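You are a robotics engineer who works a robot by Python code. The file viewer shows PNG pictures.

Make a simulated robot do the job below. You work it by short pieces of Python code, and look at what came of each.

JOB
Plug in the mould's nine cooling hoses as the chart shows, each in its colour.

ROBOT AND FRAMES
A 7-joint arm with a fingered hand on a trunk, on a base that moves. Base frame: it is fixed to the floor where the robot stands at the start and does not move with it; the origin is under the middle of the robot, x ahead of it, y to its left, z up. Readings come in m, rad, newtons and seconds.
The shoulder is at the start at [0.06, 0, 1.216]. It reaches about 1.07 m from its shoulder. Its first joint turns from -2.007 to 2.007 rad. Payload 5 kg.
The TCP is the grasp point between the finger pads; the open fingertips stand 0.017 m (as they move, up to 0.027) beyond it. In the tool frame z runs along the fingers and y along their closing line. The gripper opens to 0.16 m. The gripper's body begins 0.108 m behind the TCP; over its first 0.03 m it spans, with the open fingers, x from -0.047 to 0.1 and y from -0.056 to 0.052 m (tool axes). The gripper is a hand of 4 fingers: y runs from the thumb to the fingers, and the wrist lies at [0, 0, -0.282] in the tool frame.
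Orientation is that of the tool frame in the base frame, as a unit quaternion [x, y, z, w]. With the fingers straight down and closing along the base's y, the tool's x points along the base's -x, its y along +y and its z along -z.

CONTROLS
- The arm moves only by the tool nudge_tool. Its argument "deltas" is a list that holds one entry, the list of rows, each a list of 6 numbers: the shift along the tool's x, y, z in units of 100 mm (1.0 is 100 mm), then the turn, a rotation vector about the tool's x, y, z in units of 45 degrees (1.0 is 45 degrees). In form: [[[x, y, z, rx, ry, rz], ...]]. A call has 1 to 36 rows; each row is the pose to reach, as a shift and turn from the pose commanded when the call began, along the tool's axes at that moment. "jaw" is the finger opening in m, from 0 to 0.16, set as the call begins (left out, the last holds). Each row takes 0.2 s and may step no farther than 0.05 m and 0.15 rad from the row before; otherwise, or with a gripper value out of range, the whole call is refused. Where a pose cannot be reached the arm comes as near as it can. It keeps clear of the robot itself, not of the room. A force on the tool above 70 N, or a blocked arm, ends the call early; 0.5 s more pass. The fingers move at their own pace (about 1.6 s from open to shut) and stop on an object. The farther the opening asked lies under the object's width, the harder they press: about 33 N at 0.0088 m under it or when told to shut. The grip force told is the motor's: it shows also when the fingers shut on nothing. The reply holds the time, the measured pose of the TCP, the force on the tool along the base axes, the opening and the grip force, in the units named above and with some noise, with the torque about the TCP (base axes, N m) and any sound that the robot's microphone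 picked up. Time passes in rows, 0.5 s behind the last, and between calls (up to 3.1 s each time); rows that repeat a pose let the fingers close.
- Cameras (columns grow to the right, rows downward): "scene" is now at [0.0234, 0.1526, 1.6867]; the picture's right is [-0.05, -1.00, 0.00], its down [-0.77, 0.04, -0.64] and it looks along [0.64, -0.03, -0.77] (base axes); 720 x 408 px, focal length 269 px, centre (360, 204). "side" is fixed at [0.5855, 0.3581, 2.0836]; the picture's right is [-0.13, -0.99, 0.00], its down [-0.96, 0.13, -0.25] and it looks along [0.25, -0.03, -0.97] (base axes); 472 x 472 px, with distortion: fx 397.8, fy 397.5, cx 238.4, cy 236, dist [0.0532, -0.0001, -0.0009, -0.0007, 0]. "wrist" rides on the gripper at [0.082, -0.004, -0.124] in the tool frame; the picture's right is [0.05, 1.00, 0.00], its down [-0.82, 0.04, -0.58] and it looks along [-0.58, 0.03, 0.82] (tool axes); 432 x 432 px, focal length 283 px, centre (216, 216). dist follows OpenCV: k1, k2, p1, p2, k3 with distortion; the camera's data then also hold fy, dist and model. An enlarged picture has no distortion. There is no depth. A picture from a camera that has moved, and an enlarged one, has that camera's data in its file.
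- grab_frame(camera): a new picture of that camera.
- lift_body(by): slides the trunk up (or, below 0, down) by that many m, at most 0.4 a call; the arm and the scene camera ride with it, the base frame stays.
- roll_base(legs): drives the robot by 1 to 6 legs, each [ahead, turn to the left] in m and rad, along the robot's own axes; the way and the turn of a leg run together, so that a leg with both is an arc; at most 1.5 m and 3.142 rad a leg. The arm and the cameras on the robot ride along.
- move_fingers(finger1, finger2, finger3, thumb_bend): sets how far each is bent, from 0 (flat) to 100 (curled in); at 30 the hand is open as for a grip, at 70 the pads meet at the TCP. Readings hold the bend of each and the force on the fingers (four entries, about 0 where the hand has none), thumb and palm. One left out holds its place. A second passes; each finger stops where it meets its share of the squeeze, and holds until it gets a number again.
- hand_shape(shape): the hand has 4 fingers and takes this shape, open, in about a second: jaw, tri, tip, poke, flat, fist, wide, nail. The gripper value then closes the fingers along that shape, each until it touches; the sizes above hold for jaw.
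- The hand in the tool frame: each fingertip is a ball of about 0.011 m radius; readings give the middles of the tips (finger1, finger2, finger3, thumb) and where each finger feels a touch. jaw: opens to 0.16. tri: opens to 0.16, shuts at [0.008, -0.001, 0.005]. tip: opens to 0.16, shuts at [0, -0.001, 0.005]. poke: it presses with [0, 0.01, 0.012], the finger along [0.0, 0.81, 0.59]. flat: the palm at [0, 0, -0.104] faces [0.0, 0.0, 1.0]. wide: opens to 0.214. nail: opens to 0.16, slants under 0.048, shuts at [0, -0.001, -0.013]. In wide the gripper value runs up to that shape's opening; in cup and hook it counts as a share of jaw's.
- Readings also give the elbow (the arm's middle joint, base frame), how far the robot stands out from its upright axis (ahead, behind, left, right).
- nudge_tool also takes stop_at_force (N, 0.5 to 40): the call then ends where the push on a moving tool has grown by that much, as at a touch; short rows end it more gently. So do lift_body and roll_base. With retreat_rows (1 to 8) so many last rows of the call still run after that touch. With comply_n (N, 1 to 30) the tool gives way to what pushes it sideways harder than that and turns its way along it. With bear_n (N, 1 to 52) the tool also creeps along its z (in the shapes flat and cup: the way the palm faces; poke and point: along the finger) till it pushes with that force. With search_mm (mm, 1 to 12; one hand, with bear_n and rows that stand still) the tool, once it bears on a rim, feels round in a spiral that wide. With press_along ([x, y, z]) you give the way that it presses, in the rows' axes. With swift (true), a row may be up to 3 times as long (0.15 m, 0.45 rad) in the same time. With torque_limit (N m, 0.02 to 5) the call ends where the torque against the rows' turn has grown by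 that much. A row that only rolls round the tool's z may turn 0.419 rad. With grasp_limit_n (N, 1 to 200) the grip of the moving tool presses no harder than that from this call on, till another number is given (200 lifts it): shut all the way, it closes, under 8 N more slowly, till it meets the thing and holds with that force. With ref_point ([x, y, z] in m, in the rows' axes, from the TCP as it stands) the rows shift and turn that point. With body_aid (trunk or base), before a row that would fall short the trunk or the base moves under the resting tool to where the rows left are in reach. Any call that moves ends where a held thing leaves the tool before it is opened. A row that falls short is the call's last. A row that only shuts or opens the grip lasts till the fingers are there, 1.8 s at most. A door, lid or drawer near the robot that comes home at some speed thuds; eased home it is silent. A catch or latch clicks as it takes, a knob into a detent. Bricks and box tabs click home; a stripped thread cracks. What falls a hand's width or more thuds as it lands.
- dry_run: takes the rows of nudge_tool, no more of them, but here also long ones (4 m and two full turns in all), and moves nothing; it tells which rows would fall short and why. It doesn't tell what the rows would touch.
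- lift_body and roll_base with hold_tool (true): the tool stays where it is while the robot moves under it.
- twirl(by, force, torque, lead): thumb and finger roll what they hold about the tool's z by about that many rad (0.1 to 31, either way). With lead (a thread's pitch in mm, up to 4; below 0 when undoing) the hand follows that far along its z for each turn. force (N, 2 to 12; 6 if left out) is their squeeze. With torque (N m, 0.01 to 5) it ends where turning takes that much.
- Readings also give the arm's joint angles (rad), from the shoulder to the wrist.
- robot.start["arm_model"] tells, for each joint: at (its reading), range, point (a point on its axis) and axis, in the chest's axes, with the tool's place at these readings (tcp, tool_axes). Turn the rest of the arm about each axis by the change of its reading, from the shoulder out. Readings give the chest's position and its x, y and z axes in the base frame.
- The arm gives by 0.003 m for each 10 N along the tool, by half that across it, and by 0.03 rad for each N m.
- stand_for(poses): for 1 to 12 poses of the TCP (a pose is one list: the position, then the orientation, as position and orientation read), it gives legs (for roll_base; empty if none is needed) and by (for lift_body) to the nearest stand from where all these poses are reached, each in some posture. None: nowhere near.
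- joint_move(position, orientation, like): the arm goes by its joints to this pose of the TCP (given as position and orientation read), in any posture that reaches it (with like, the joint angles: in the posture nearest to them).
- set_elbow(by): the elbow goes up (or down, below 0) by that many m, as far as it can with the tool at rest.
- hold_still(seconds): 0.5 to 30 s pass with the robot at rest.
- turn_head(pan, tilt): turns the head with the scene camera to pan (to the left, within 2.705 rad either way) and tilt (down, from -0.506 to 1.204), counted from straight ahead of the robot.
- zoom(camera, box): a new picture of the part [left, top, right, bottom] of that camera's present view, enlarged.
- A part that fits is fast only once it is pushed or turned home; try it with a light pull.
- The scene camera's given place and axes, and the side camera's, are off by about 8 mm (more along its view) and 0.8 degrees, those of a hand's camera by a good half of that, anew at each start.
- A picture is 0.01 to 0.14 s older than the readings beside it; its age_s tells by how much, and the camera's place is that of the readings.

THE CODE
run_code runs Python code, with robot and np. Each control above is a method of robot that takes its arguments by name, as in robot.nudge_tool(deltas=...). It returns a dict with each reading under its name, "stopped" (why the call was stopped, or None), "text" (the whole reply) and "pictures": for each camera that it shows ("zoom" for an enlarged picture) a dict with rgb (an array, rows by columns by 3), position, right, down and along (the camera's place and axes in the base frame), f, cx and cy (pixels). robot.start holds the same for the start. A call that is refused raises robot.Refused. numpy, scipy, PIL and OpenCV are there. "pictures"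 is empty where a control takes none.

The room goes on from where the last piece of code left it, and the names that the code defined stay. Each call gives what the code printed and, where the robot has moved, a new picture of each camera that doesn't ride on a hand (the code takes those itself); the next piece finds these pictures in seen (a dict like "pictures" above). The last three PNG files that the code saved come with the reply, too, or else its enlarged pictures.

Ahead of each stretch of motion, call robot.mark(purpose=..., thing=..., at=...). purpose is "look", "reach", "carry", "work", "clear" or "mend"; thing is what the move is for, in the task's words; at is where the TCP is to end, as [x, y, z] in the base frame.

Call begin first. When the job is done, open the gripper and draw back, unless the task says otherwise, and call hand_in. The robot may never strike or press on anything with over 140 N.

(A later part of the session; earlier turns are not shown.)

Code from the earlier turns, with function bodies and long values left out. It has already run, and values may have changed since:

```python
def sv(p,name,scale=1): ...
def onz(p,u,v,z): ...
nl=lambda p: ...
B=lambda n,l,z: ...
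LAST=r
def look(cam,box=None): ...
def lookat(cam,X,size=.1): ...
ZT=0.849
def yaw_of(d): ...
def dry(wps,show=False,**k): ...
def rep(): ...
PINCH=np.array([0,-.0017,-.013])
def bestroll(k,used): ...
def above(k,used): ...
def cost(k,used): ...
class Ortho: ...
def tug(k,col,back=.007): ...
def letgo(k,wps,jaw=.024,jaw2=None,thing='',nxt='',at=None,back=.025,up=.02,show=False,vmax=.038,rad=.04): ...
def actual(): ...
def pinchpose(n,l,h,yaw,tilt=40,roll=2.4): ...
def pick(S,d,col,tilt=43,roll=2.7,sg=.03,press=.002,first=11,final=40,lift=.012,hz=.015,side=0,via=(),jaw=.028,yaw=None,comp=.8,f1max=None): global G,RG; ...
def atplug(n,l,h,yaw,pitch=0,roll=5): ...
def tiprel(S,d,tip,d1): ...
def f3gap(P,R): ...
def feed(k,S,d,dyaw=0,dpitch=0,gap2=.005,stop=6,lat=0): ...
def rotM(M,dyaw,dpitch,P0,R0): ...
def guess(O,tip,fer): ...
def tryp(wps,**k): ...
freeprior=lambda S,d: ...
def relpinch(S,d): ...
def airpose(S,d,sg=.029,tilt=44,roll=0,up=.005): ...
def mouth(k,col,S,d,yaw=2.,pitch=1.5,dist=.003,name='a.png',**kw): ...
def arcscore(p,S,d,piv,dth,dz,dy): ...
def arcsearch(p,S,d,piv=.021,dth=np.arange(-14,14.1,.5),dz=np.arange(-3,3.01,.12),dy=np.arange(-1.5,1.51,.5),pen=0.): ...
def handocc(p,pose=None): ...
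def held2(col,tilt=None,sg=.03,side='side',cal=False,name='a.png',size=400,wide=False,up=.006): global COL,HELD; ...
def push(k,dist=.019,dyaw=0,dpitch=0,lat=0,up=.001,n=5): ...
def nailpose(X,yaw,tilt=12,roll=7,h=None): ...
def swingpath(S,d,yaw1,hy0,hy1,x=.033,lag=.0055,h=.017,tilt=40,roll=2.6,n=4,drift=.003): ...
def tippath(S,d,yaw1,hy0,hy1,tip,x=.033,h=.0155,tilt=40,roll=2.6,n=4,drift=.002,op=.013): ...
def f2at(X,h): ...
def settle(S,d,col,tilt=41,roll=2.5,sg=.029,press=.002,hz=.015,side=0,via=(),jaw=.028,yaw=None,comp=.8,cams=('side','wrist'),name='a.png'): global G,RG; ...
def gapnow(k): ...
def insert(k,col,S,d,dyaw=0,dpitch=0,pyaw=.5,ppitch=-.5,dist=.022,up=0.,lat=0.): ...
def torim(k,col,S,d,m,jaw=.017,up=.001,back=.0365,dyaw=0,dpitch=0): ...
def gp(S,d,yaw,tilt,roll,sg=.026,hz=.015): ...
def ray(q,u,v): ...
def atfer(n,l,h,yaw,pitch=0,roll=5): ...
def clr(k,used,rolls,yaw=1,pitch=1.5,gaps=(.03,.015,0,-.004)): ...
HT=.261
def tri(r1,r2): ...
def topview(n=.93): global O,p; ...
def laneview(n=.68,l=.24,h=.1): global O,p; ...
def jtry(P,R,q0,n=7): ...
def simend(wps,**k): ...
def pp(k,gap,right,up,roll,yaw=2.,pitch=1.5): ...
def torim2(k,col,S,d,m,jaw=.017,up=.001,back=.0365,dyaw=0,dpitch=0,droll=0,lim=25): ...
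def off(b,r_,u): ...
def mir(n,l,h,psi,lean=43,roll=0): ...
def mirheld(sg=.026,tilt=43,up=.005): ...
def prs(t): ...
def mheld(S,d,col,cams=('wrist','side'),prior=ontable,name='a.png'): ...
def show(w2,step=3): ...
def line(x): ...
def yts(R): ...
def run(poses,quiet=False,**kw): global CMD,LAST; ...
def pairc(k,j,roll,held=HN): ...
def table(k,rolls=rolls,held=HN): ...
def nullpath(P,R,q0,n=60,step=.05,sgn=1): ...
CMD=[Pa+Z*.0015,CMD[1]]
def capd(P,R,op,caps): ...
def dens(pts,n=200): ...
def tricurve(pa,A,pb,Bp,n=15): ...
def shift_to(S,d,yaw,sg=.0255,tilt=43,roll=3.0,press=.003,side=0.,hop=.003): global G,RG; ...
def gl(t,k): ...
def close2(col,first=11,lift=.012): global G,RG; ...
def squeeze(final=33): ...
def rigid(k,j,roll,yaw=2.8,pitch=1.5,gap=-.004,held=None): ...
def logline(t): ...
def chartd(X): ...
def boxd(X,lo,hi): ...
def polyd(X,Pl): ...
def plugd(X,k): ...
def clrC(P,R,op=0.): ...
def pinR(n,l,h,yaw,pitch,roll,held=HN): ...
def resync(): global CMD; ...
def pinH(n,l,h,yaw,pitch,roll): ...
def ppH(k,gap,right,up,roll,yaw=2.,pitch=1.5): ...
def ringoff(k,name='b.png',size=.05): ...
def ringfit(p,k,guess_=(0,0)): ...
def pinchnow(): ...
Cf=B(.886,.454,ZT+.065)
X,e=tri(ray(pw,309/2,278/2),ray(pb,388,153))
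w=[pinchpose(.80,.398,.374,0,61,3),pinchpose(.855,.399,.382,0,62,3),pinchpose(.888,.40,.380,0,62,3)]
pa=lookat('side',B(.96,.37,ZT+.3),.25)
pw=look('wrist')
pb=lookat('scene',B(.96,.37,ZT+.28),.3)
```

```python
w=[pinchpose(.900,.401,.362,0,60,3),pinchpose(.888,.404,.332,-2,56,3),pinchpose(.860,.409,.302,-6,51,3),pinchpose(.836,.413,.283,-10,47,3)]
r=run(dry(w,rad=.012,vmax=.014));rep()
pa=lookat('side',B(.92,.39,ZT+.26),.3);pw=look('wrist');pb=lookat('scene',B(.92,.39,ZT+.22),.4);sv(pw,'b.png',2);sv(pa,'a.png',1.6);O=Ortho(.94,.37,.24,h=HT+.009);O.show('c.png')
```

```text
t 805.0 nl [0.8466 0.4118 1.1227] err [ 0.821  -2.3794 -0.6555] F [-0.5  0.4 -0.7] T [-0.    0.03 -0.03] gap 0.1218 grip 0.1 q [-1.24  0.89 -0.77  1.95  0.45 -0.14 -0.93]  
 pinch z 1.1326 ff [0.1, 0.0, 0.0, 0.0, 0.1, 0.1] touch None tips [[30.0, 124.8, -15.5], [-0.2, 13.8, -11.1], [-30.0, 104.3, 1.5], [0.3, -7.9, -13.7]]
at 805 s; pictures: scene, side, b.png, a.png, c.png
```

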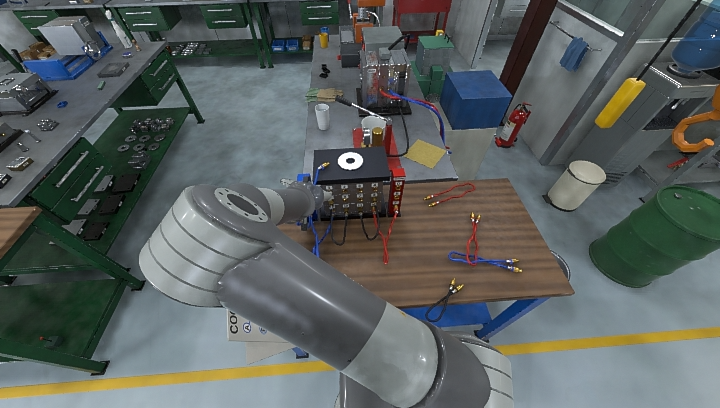

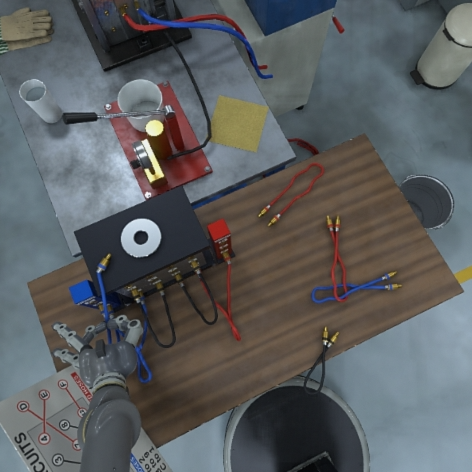

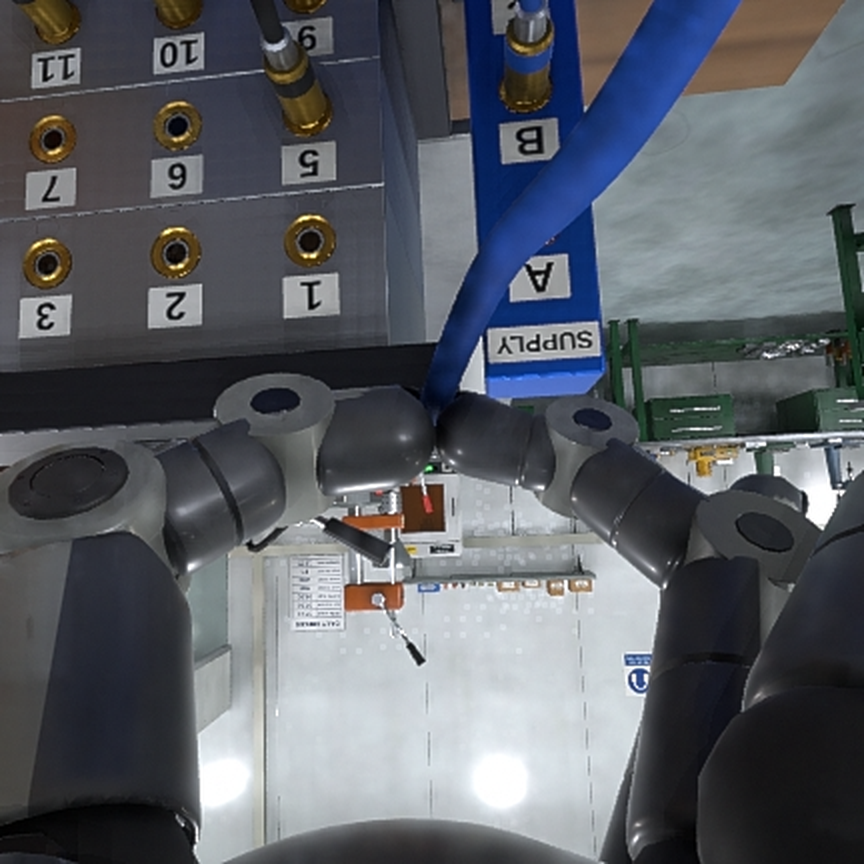

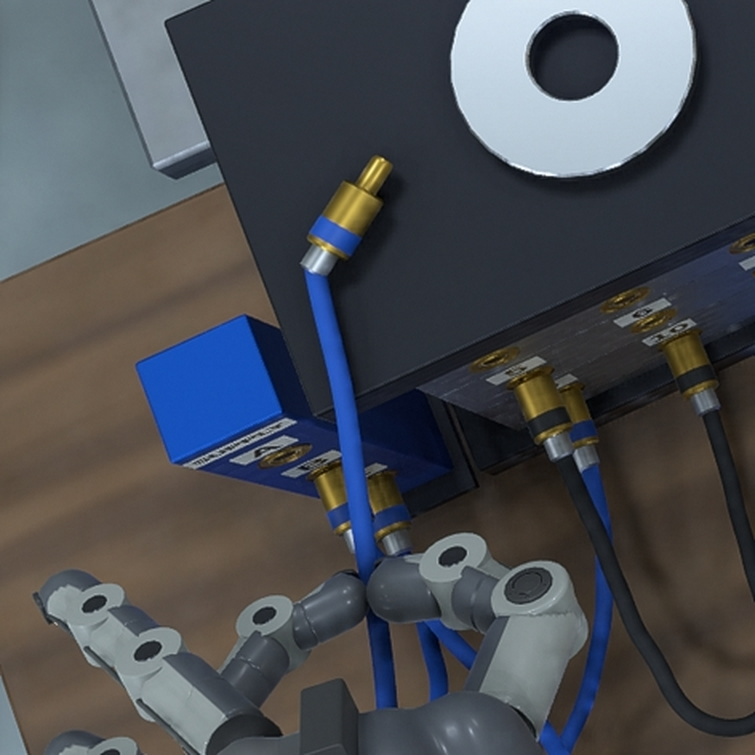

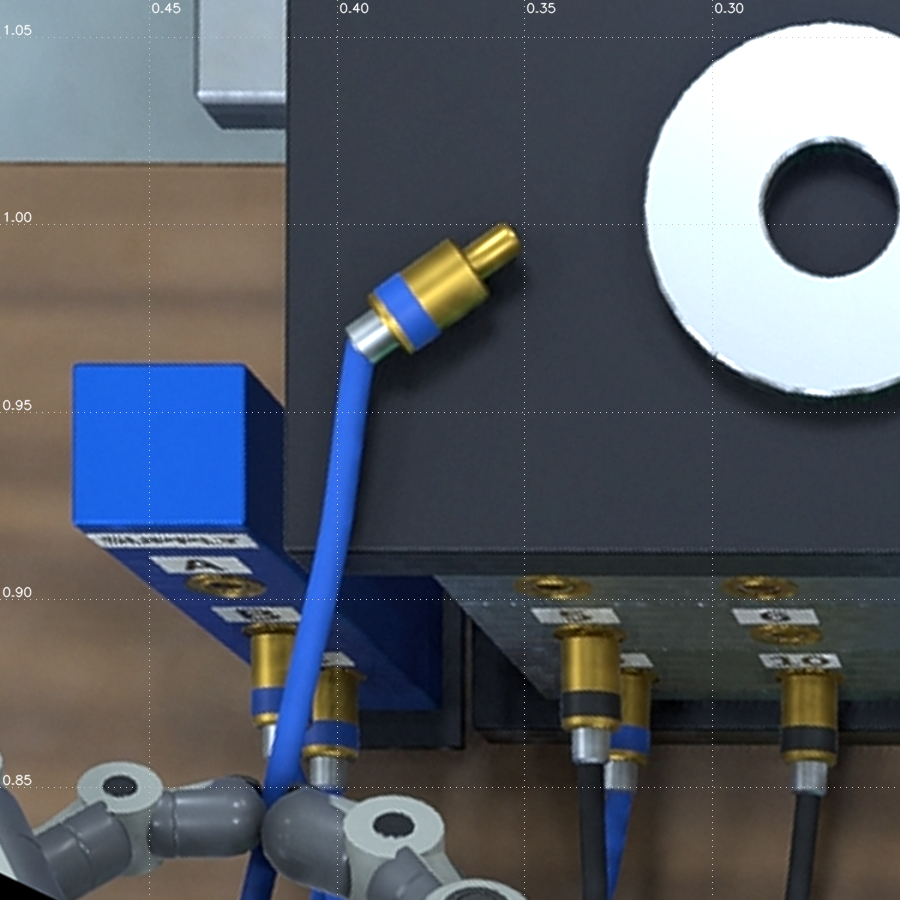

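```python
w=[pinchpose(.830,.395,.280,-10,46,3),pinchpose(.826,.376,.277,-9,45,3)]
r=run(dry(w,rad=.008,vmax=.010));rep()
pw=look('wrist');sv(pw,'b.png',1.5);O=Ortho(.92,.37,.28,h=HT+.009);O.show('c.png')
```

```text
t 806.6 nl [0.8359 0.3761 1.1157] err [ 0.4792 -1.368  -1.3325] F [-0.6  1.3 -0.5] T [-0.   -0.01  0.01] gap 0.1218 grip 0.0 q [-1.12  0.8  -0.67  2.03  0.37 -0.23 -0.94]  
 pinch z 1.1252 ff [0.0, 0.0, 0.1, 0.0, 0.1, 0.0] touch None tips [[30.0, 124.8, -15.5], [-0.2, 13.8, -11.1], [-30.0, 104.3, 1.5], [0.3, -7.9, -13.7]]
at 807 s; pictures: scene, side, b.png, c.png
```

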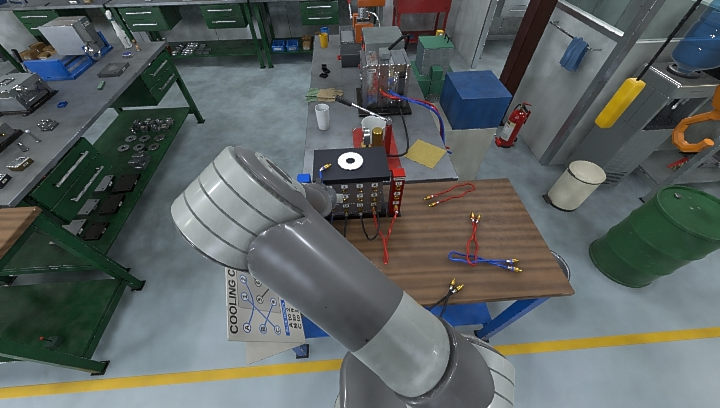

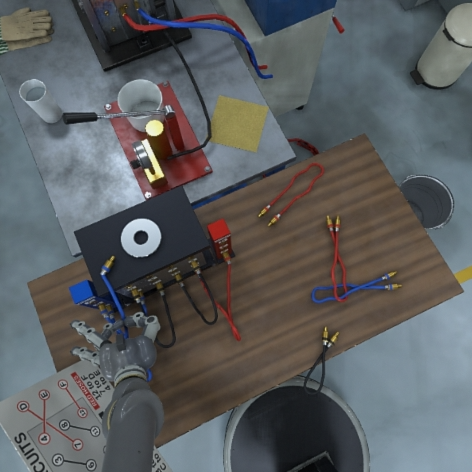

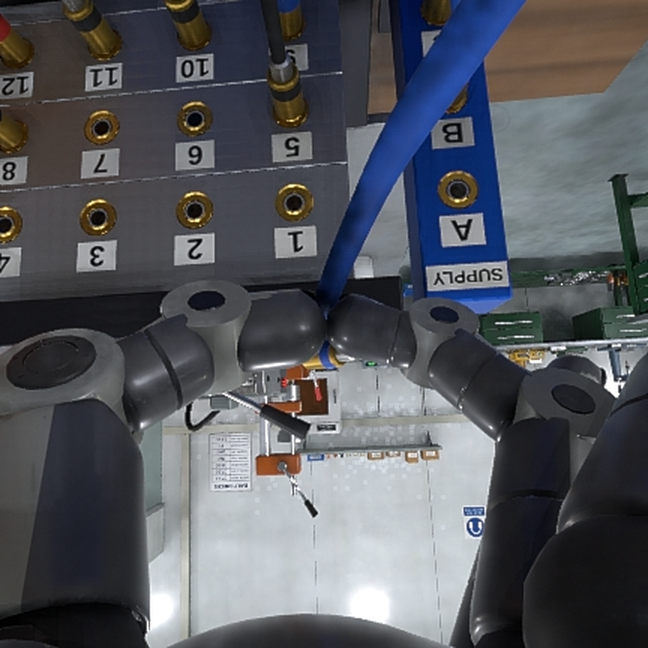

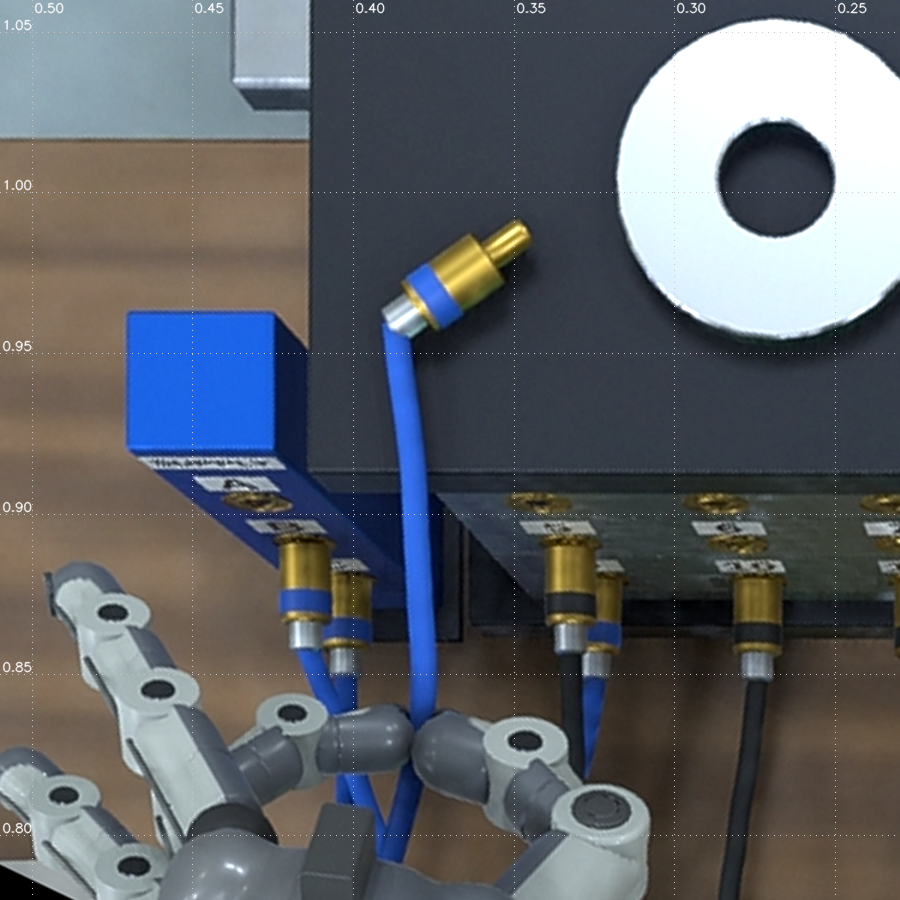

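```python
w=[pinchpose(.842,.385,.315,-6,53,3),pinchpose(.872,.395,.358,-2,60,3),pinchpose(.880,.396,.352,-2,59,3),pinchpose(.872,.388,.328,-4,55,3)]
r=run(dry(w,rad=.008,vmax=.014));rep()
pa=lookat('side',B(.96,.37,ZT+.3),.2);pw=look('wrist');pb=lookat('scene',B(.96,.37,ZT+.28),.25);sv(pw,'b.png',1.5);sv(pa,'a.png',1.6);sv(pb,'c.png')
```

```text
t 809.8 nl [0.884  0.3888 1.1679] err [ 1.2756 -1.3293 -1.8501] F [-0.2  0.8 -0.5] T [ 0.01  0.02 -0.01] gap 0.1218 grip 0.1 q [-1.12  0.8  -0.72  1.99  0.4  -0.37 -0.97]  
 pinch z 1.1745 ff [0.0, 0.0, 0.1, 0.0, 0.1, 0.0] touch None tips [[30.0, 124.8, -15.5], [-0.2, 13.8, -11.1], [-30.0, 104.3, 1.5], [0.3, -7.9, -13.7]]
at 810 s; pictures: scene, side, b.png, a.png, c.png
```

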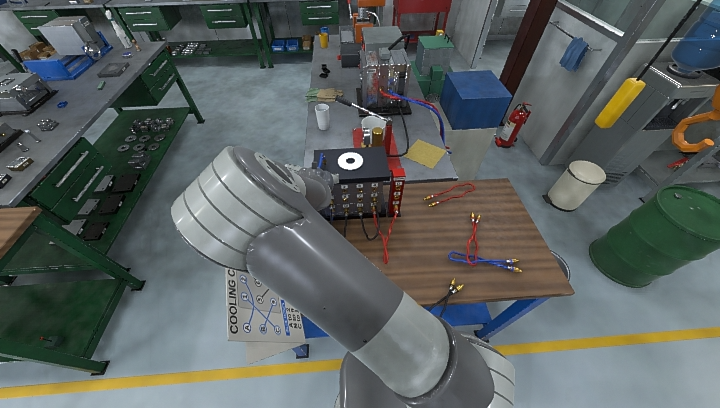

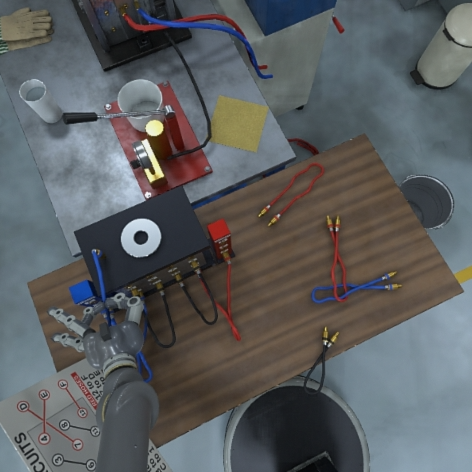

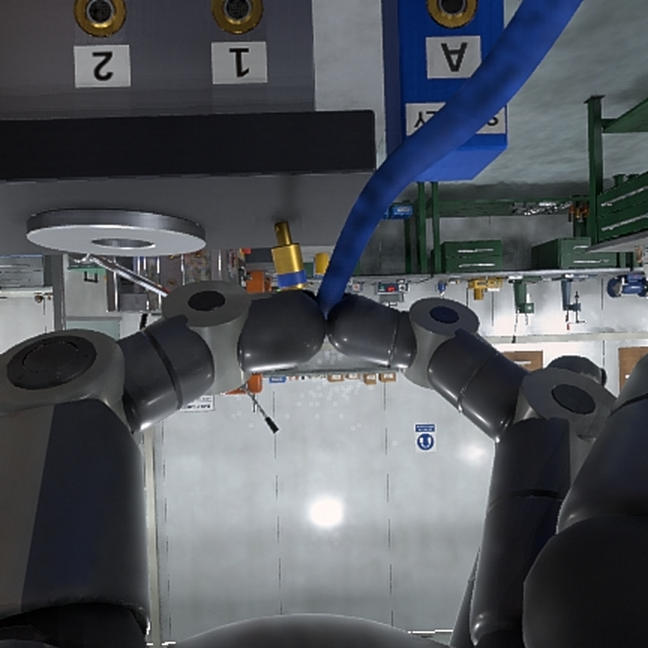

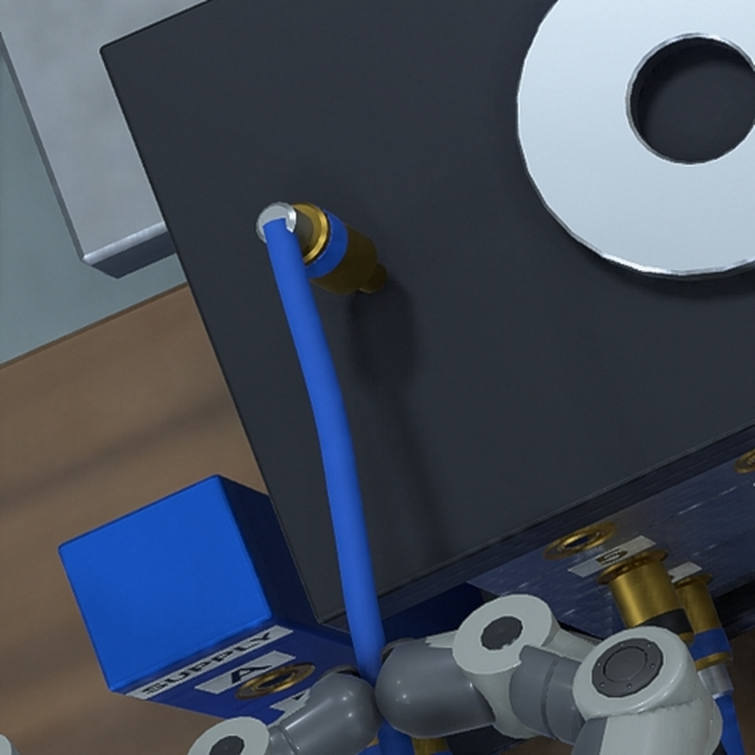

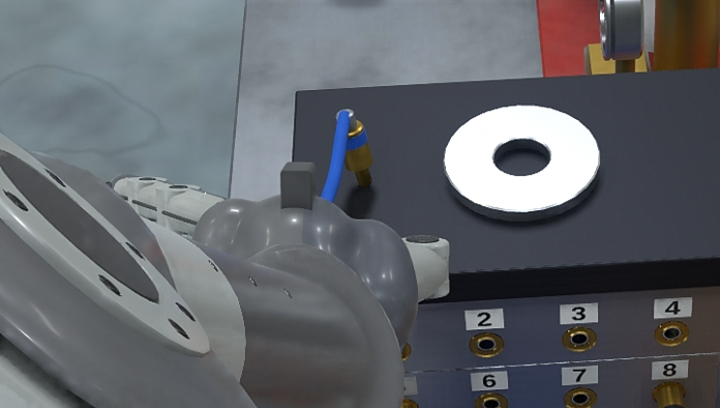

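```python
X,e=tri(ray(pa,276/1.6,222/1.6),ray(pb,344,115));print('ferrule',nl(X)-[0,0,ZT],e)
X,e=tri(ray(pw,280/1.5,224/1.5),ray(pb,366,182));print('tip',nl(X)-[0,0,ZT],e)
print(nl(actual()[0]+actual()[1]@PINCH)-[0,0,ZT])
```

```text
ferrule [1.0066 0.3764 0.3113] 0.0006442154281296143
tip [0.9969 0.3688 0.2644] 0.0011256561259690983
[0.8726 0.3869 0.3257]
at 810 s; pictures: none, as the robot has not moved
```

```python
w=[pinchpose(.848,.376,.327,-4,55,3),pinchpose(.829,.372,.303,-6,50,3),pinchpose(.819,.371,.279,-7,46,3)]
r=run(dry(w,rad=.008,vmax=.012));rep()
pw=look('wrist');sv(pw,'b.png',1.5);O=Ortho(.92,.37,.28,h=HT+.009);O.show('c.png')
```

```text
t 812.1 nl [0.8293 0.3717 1.117 ] err [ 0.7093 -1.021  -2.1926] F [-0.3  0.6 -0.3] T [ 0.01  0.01 -0.02] gap 0.1218 grip 0.1 q [-1.09  0.77 -0.64  2.07  0.36 -0.3  -0.94]  
 pinch z 1.1274 ff [0.0, 0.0, 0.1, 0.1, 0.0, 0.0] touch None tips [[30.0, 124.8, -15.5], [-0.2, 13.8, -11.1], [-30.0, 104.3, 1.5], [0.3, -7.9, -13.7]]
at 812 s; pictures: scene, side, b.png, c.png
```

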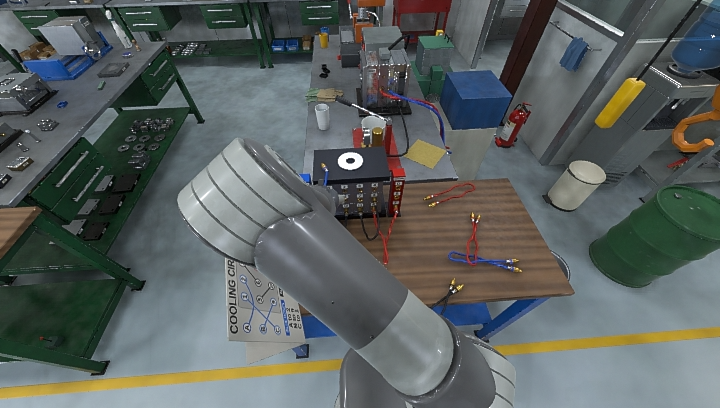

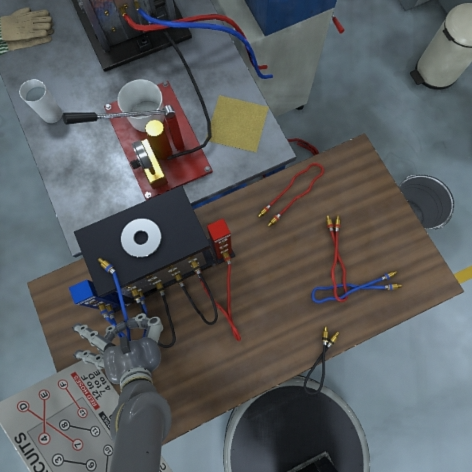

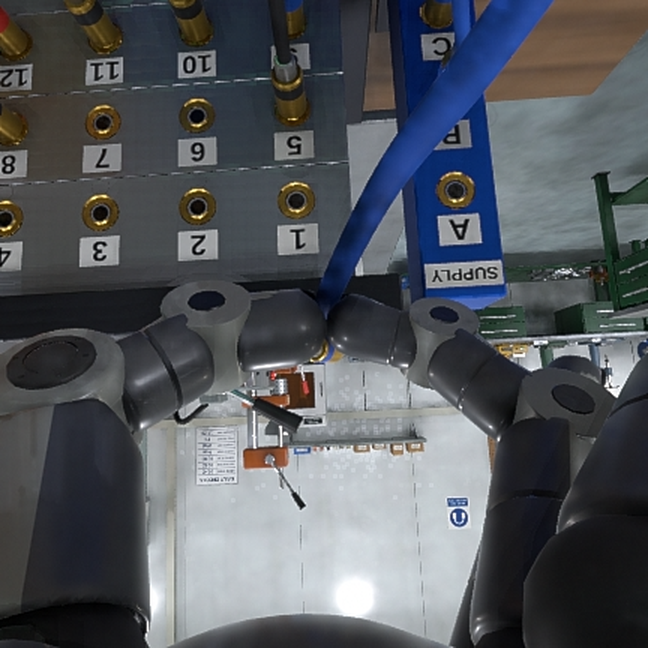

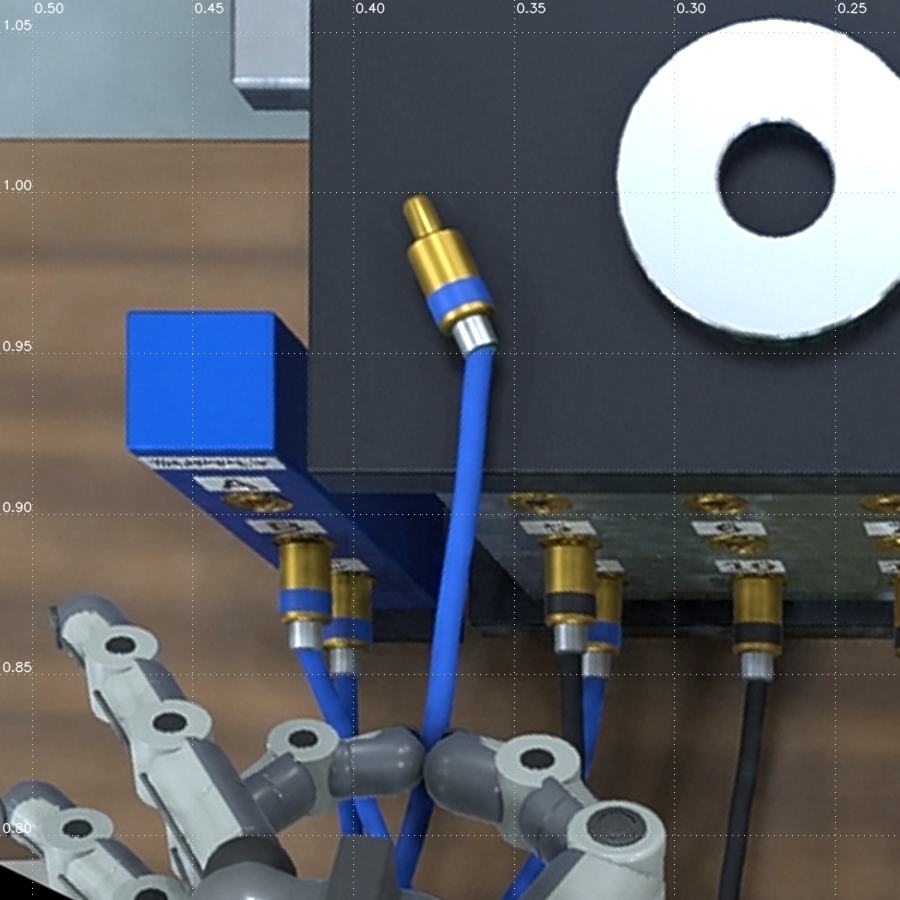

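```python
w=[pinchpose(.842,.373,.318,-5,53,3),pinchpose(.872,.376,.361,-2,60,3),pinchpose(.880,.376,.355,-2,59,3),pinchpose(.870,.376,.329,-4,55,3)]
r=run(dry(w,rad=.008,vmax=.014));rep()
pa=lookat('side',B(.96,.37,ZT+.3),.2);pw=look('wrist');pb=lookat('scene',B(.96,.37,ZT+.28),.25);sv(pw,'b.png',1.5);sv(pa,'a.png',1.6);sv(pb,'c.png')
```

```text
t 815.1 nl [0.8816 0.3764 1.1694] err [ 0.8394 -1.6811 -1.3501] F [ 0.2  0.3 -0.7] T [ 0.03  0.01 -0.02] gap 0.1218 grip 0.1 q [-1.11  0.79 -0.72  2.02  0.37 -0.4  -0.94]  
 pinch z 1.1760 ff [0.1, 0.0, 0.0, 0.0, 0.1, 0.0] touch None tips [[30.0, 124.8, -15.5], [-0.2, 13.8, -11.1], [-30.0, 104.3, 1.5], [0.3, -7.9, -13.7]]
at 815 s; pictures: scene, side, b.png, a.png, c.png
```

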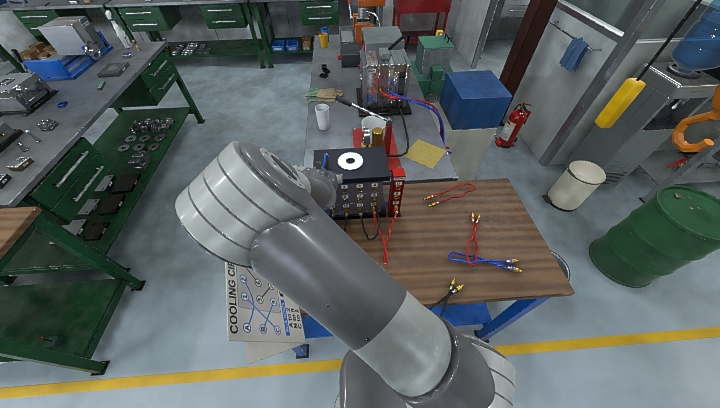

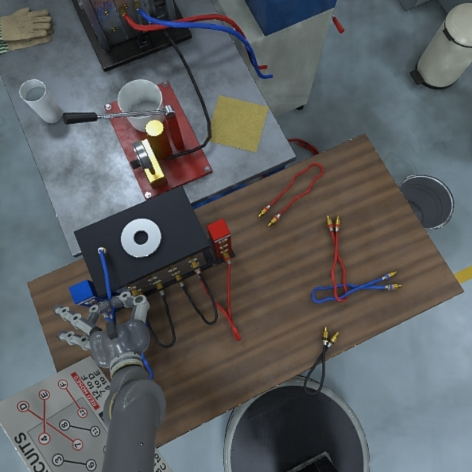

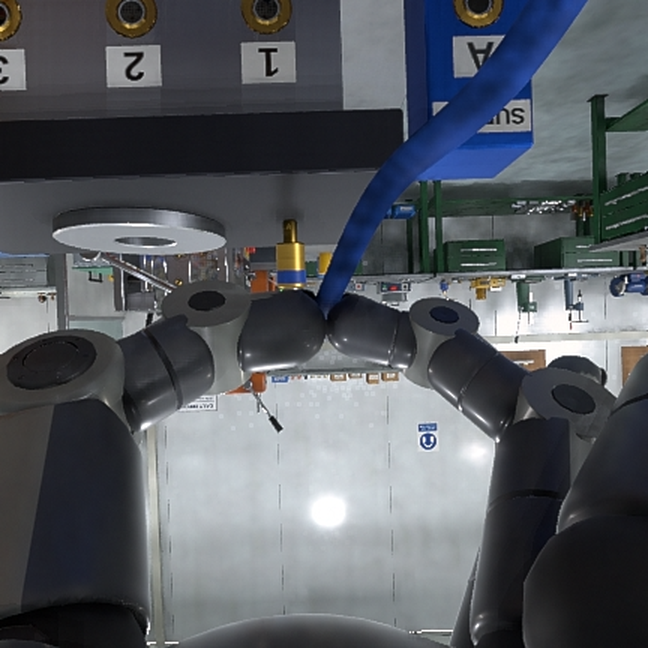

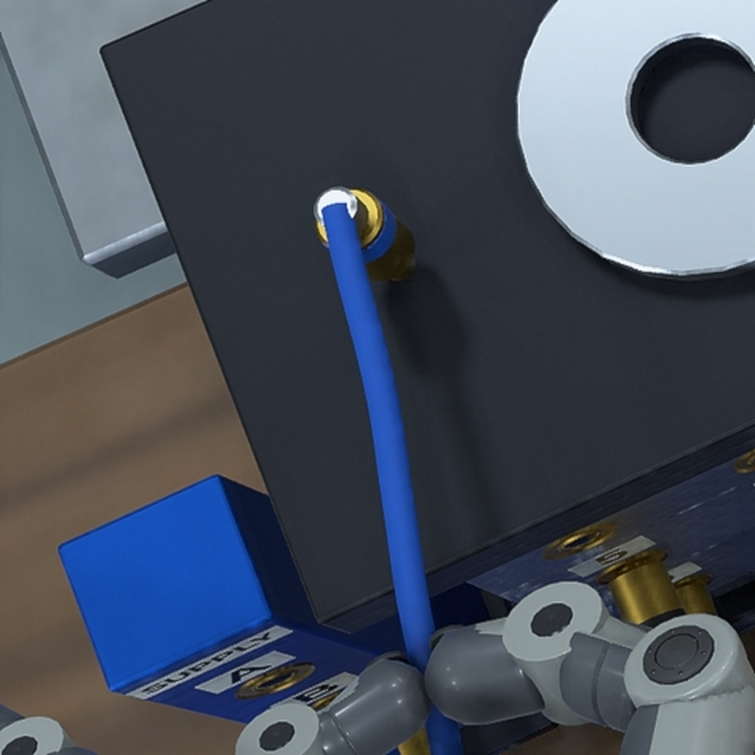

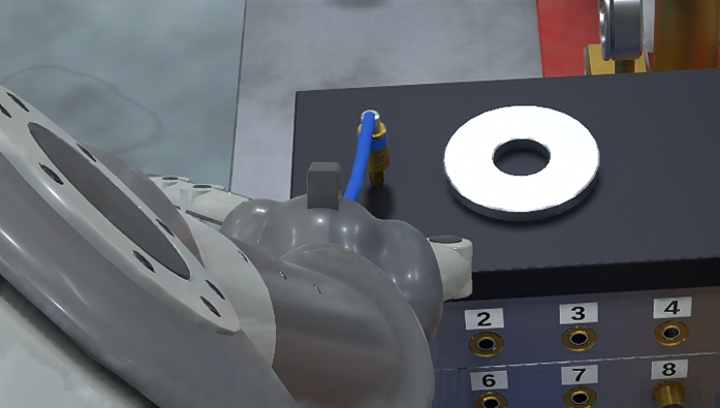

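```python
w=[pinchpose(.846,.379,.328,-4,55,3),pinchpose(.828,.381,.303,-6,50,3),pinchpose(.819,.382,.279,-7,46,3)]
r=run(dry(w,rad=.008,vmax=.012));rep()
pw=look('wrist');sv(pw,'b.png',1.5);O=Ortho(.92,.37,.28,h=HT+.009);O.show('c.png')
```

```text
t 817.4 nl [0.8297 0.3827 1.117 ] err [ 1.1317 -1.0127 -2.1926] F [-0.8 -0.2 -0.7] T [-0.01 -0.01 -0.01] gap 0.1218 grip 0.2 q [-1.13  0.79 -0.66  2.06  0.37 -0.28 -0.93]  
 pinch z 1.1257 ff [0.0, 0.0, 0.0, 0.0, 0.0, 0.0] touch None tips [[30.0, 124.8, -15.5], [-0.2, 13.8, -11.1], [-30.0, 104.3, 1.5], [0.3, -7.9, -13.7]]
at 818 s; pictures: scene, side, b.png, c.png
```

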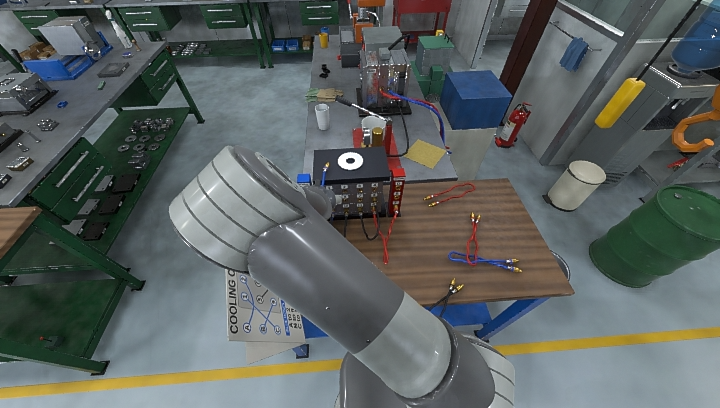

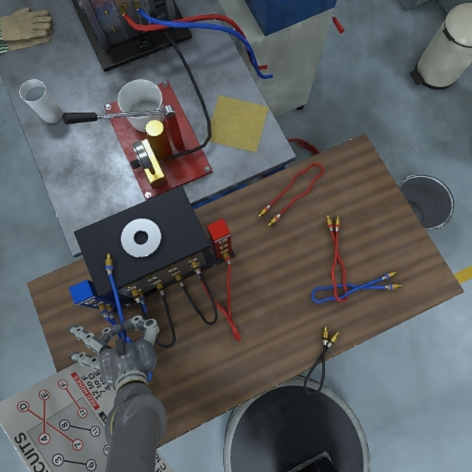

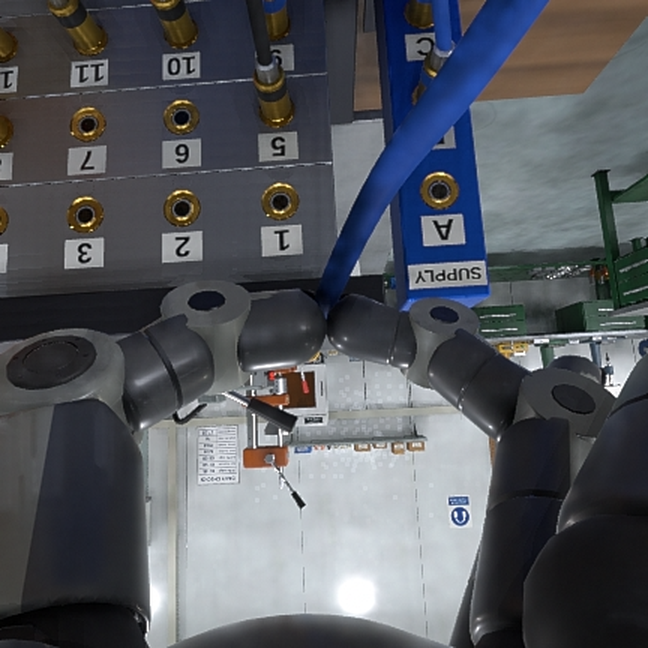

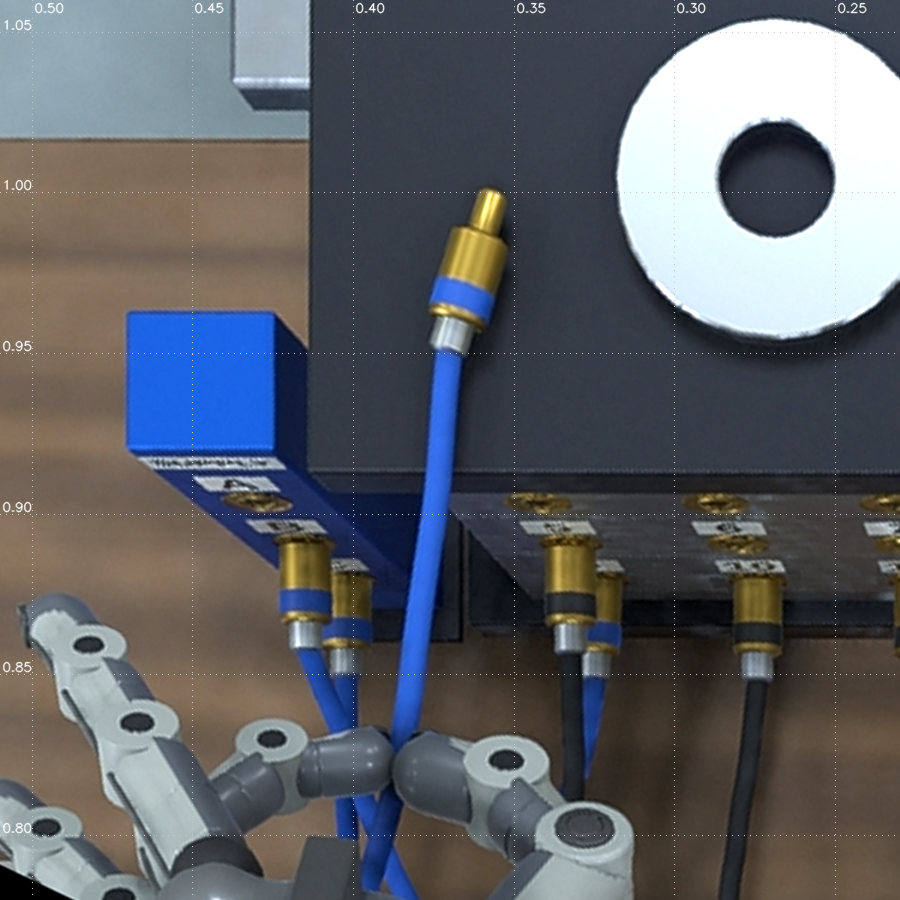

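```python
robot.mark(purpose='clear',thing='blue hose C-1, free end on the mould top',at=pinchpose(.821,.383,.263,-7,43,3)[0].tolist())
w=[pinchpose(.821,.383,.263,-7,43,3)]
r=run(dry(w,vmax=.008),quiet=True)
r=run([tuple(CMD)]*2,jaw=.028);rep()
pw=look('wrist'); sv(pw,'b.png',1.5); O=Ortho(.92,.37,.28,h=HT+.009); O.show('c.png')
```

```text
t 820.6 nl [0.8316 0.3841 1.1022] err [ 1.5247 -0.7215 -0.5206] F [-0.4 -0.5 -0.3] T [0.01 0.01 0.01] gap 0.0294 grip 0.0 q [-1.06  0.8  -0.61  2.02  0.32 -0.23 -0.93]  
 pinch z 1.1110 ff [0.0, 0.0, 0.0, 0.0, 0.0, 0.1] touch None tips [[30.5, 121.5, -12.9], [0.2, 25.5, -11.7], [-29.6, 123.8, -12.8], [0.4, -27.0, -13.3]]
at 821 s; pictures: scene, side, b.png, c.png
```

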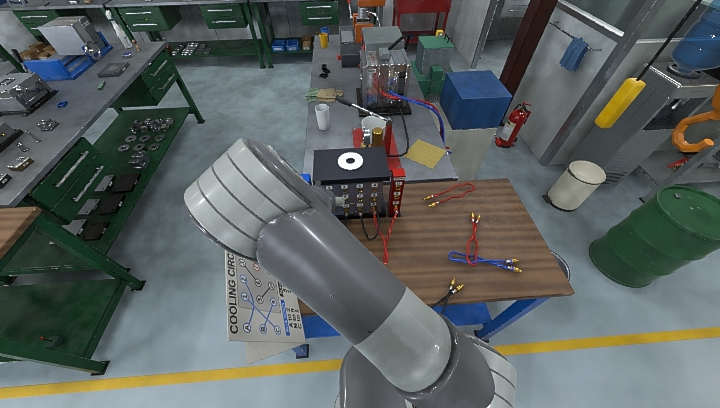

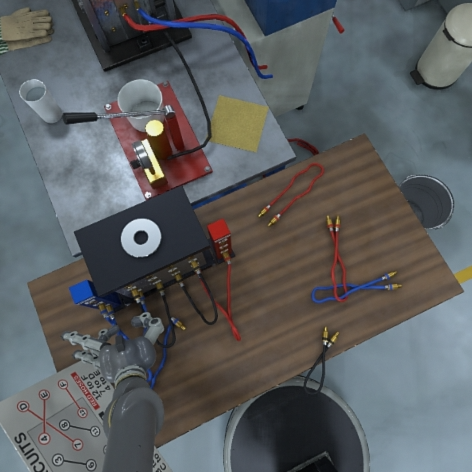

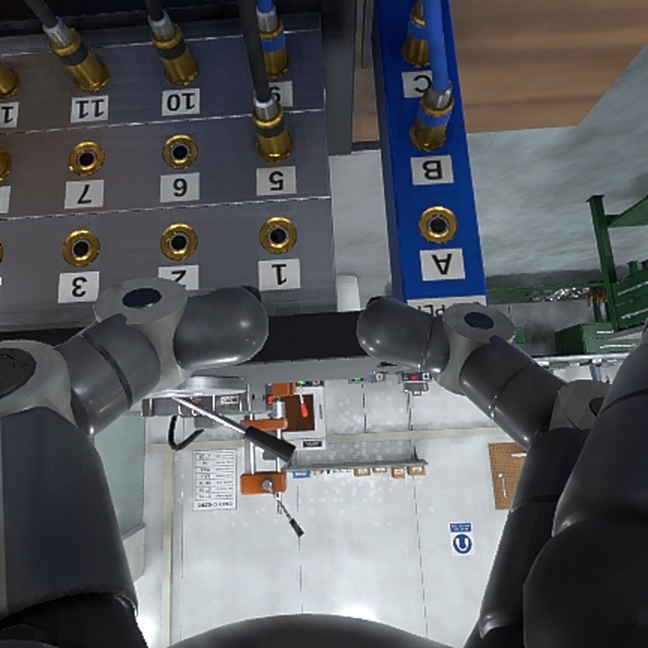

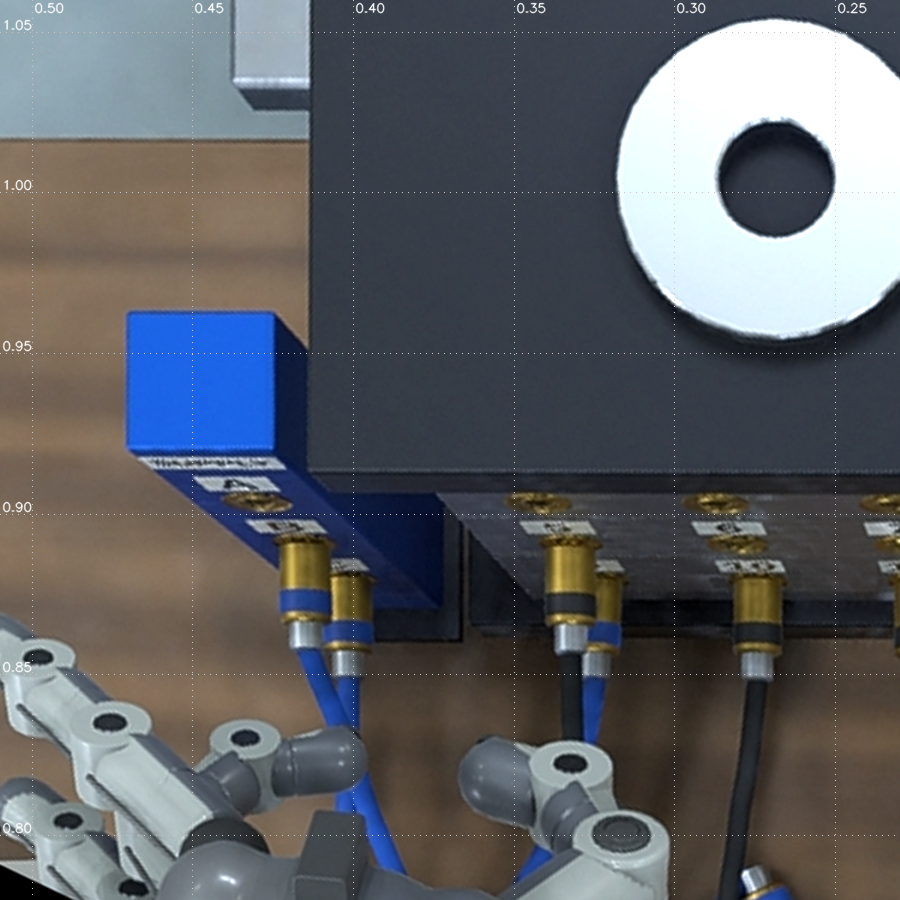

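```python
print(LAST.get('heard'))
pa=lookat('side',B(.77,.36,ZT+.03),.36);sv(pa,'a.png',2);pw=look('wrist');sv(lookat('scene',B(.77,.33,ZT+.03),.4),'b.png',1.5)
```

```text
None
at 821 s; pictures: a.png, b.png
```

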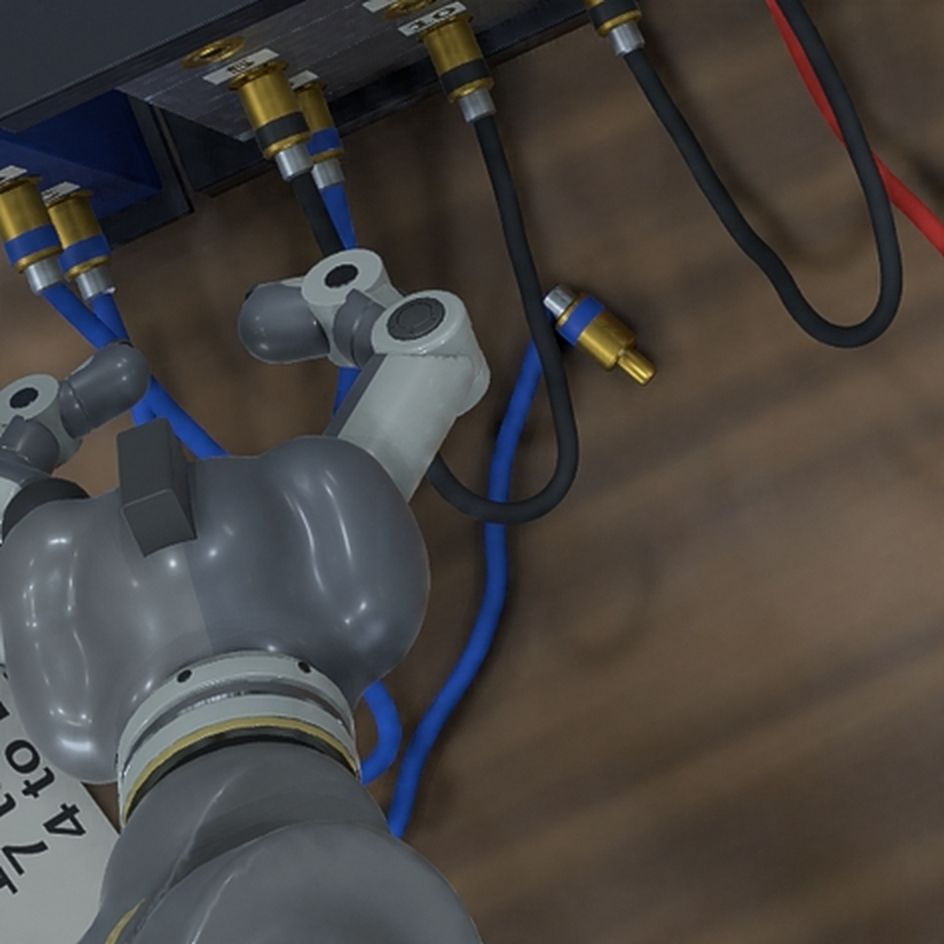

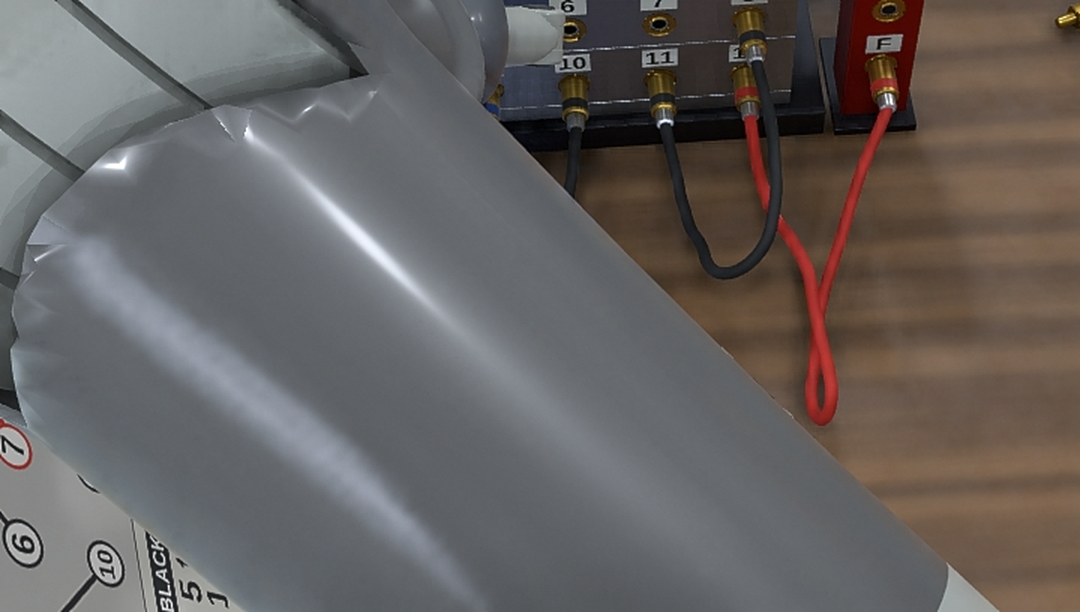

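```python
leg=np.array([onz(pa,u/2,v/2,ZT+.0042) for u,v in [(556,295),(535,350),(510,425),(498,500),(494,580),(478,650),(445,710),(415,760),(398,830)]])
s_=np.r_[0,np.cumsum(np.linalg.norm(np.diff(leg,axis=0),axis=1))]
for x,a,dd in zip(leg,s_,np.gradient(leg,axis=0)): print(nl(x).round(3),round(a,3),round(yaw_of(-dd/np.linalg.norm(dd))))
resync()
w=[pinchpose(.79,.37,.22,-15,36,4),pinchpose(.73,.36,.12,-33,27,5),pinchpose(.724,.357,.032,-38,25,5)]
show(w,2)
for w_ in w: print(clrC(*w_,op=.0)['chart'])
```

```text
[0.82  0.308 0.853] 0.0 -45
[0.804 0.324 0.853] 0.022 -43
[0.782 0.344 0.853] 0.052 -37
[0.758 0.359 0.853] 0.08 -29
[0.732 0.372 0.853] 0.11 -31
[0.711 0.387 0.853] 0.136 -45
[0.696 0.407 0.853] 0.16 -55
[0.684 0.424 0.853] 0.181 -45
[0.664 0.439 0.853] 0.207 -37
resync [ 1.4 -1.7 -1. ] [-0.16 -0.25 -0.01]
[0.825 0.381 1.093] [-1.06  0.8  -0.6   2.02  0.33 -0.21 -0.93  0.  ]
[0.791 0.37  1.047] [-1.05  0.85 -0.56  2.02  0.39 -0.12 -0.87  0.  ]
[0.751 0.362 0.979] [-1.06  0.97 -0.52  2.    0.52 -0.06 -0.75  0.  ]
[0.733 0.358 0.906] [-1.01  1.11 -0.44  1.92  0.6  -0.07 -0.67  0.  ]
[0.73  0.356 0.87 ] [-0.99  1.19 -0.42  1.86  0.63 -0.08 -0.64  0.  ]
[0.73  0.356 0.87 ] [-0.99  1.19 -0.42  1.86  0.63 -0.08 -0.64  0.  ]
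9 every row is in reach
(137, 'f1')
(101, 'f1')
(65, 'f1')
at 821 s; pictures: scene, side
```

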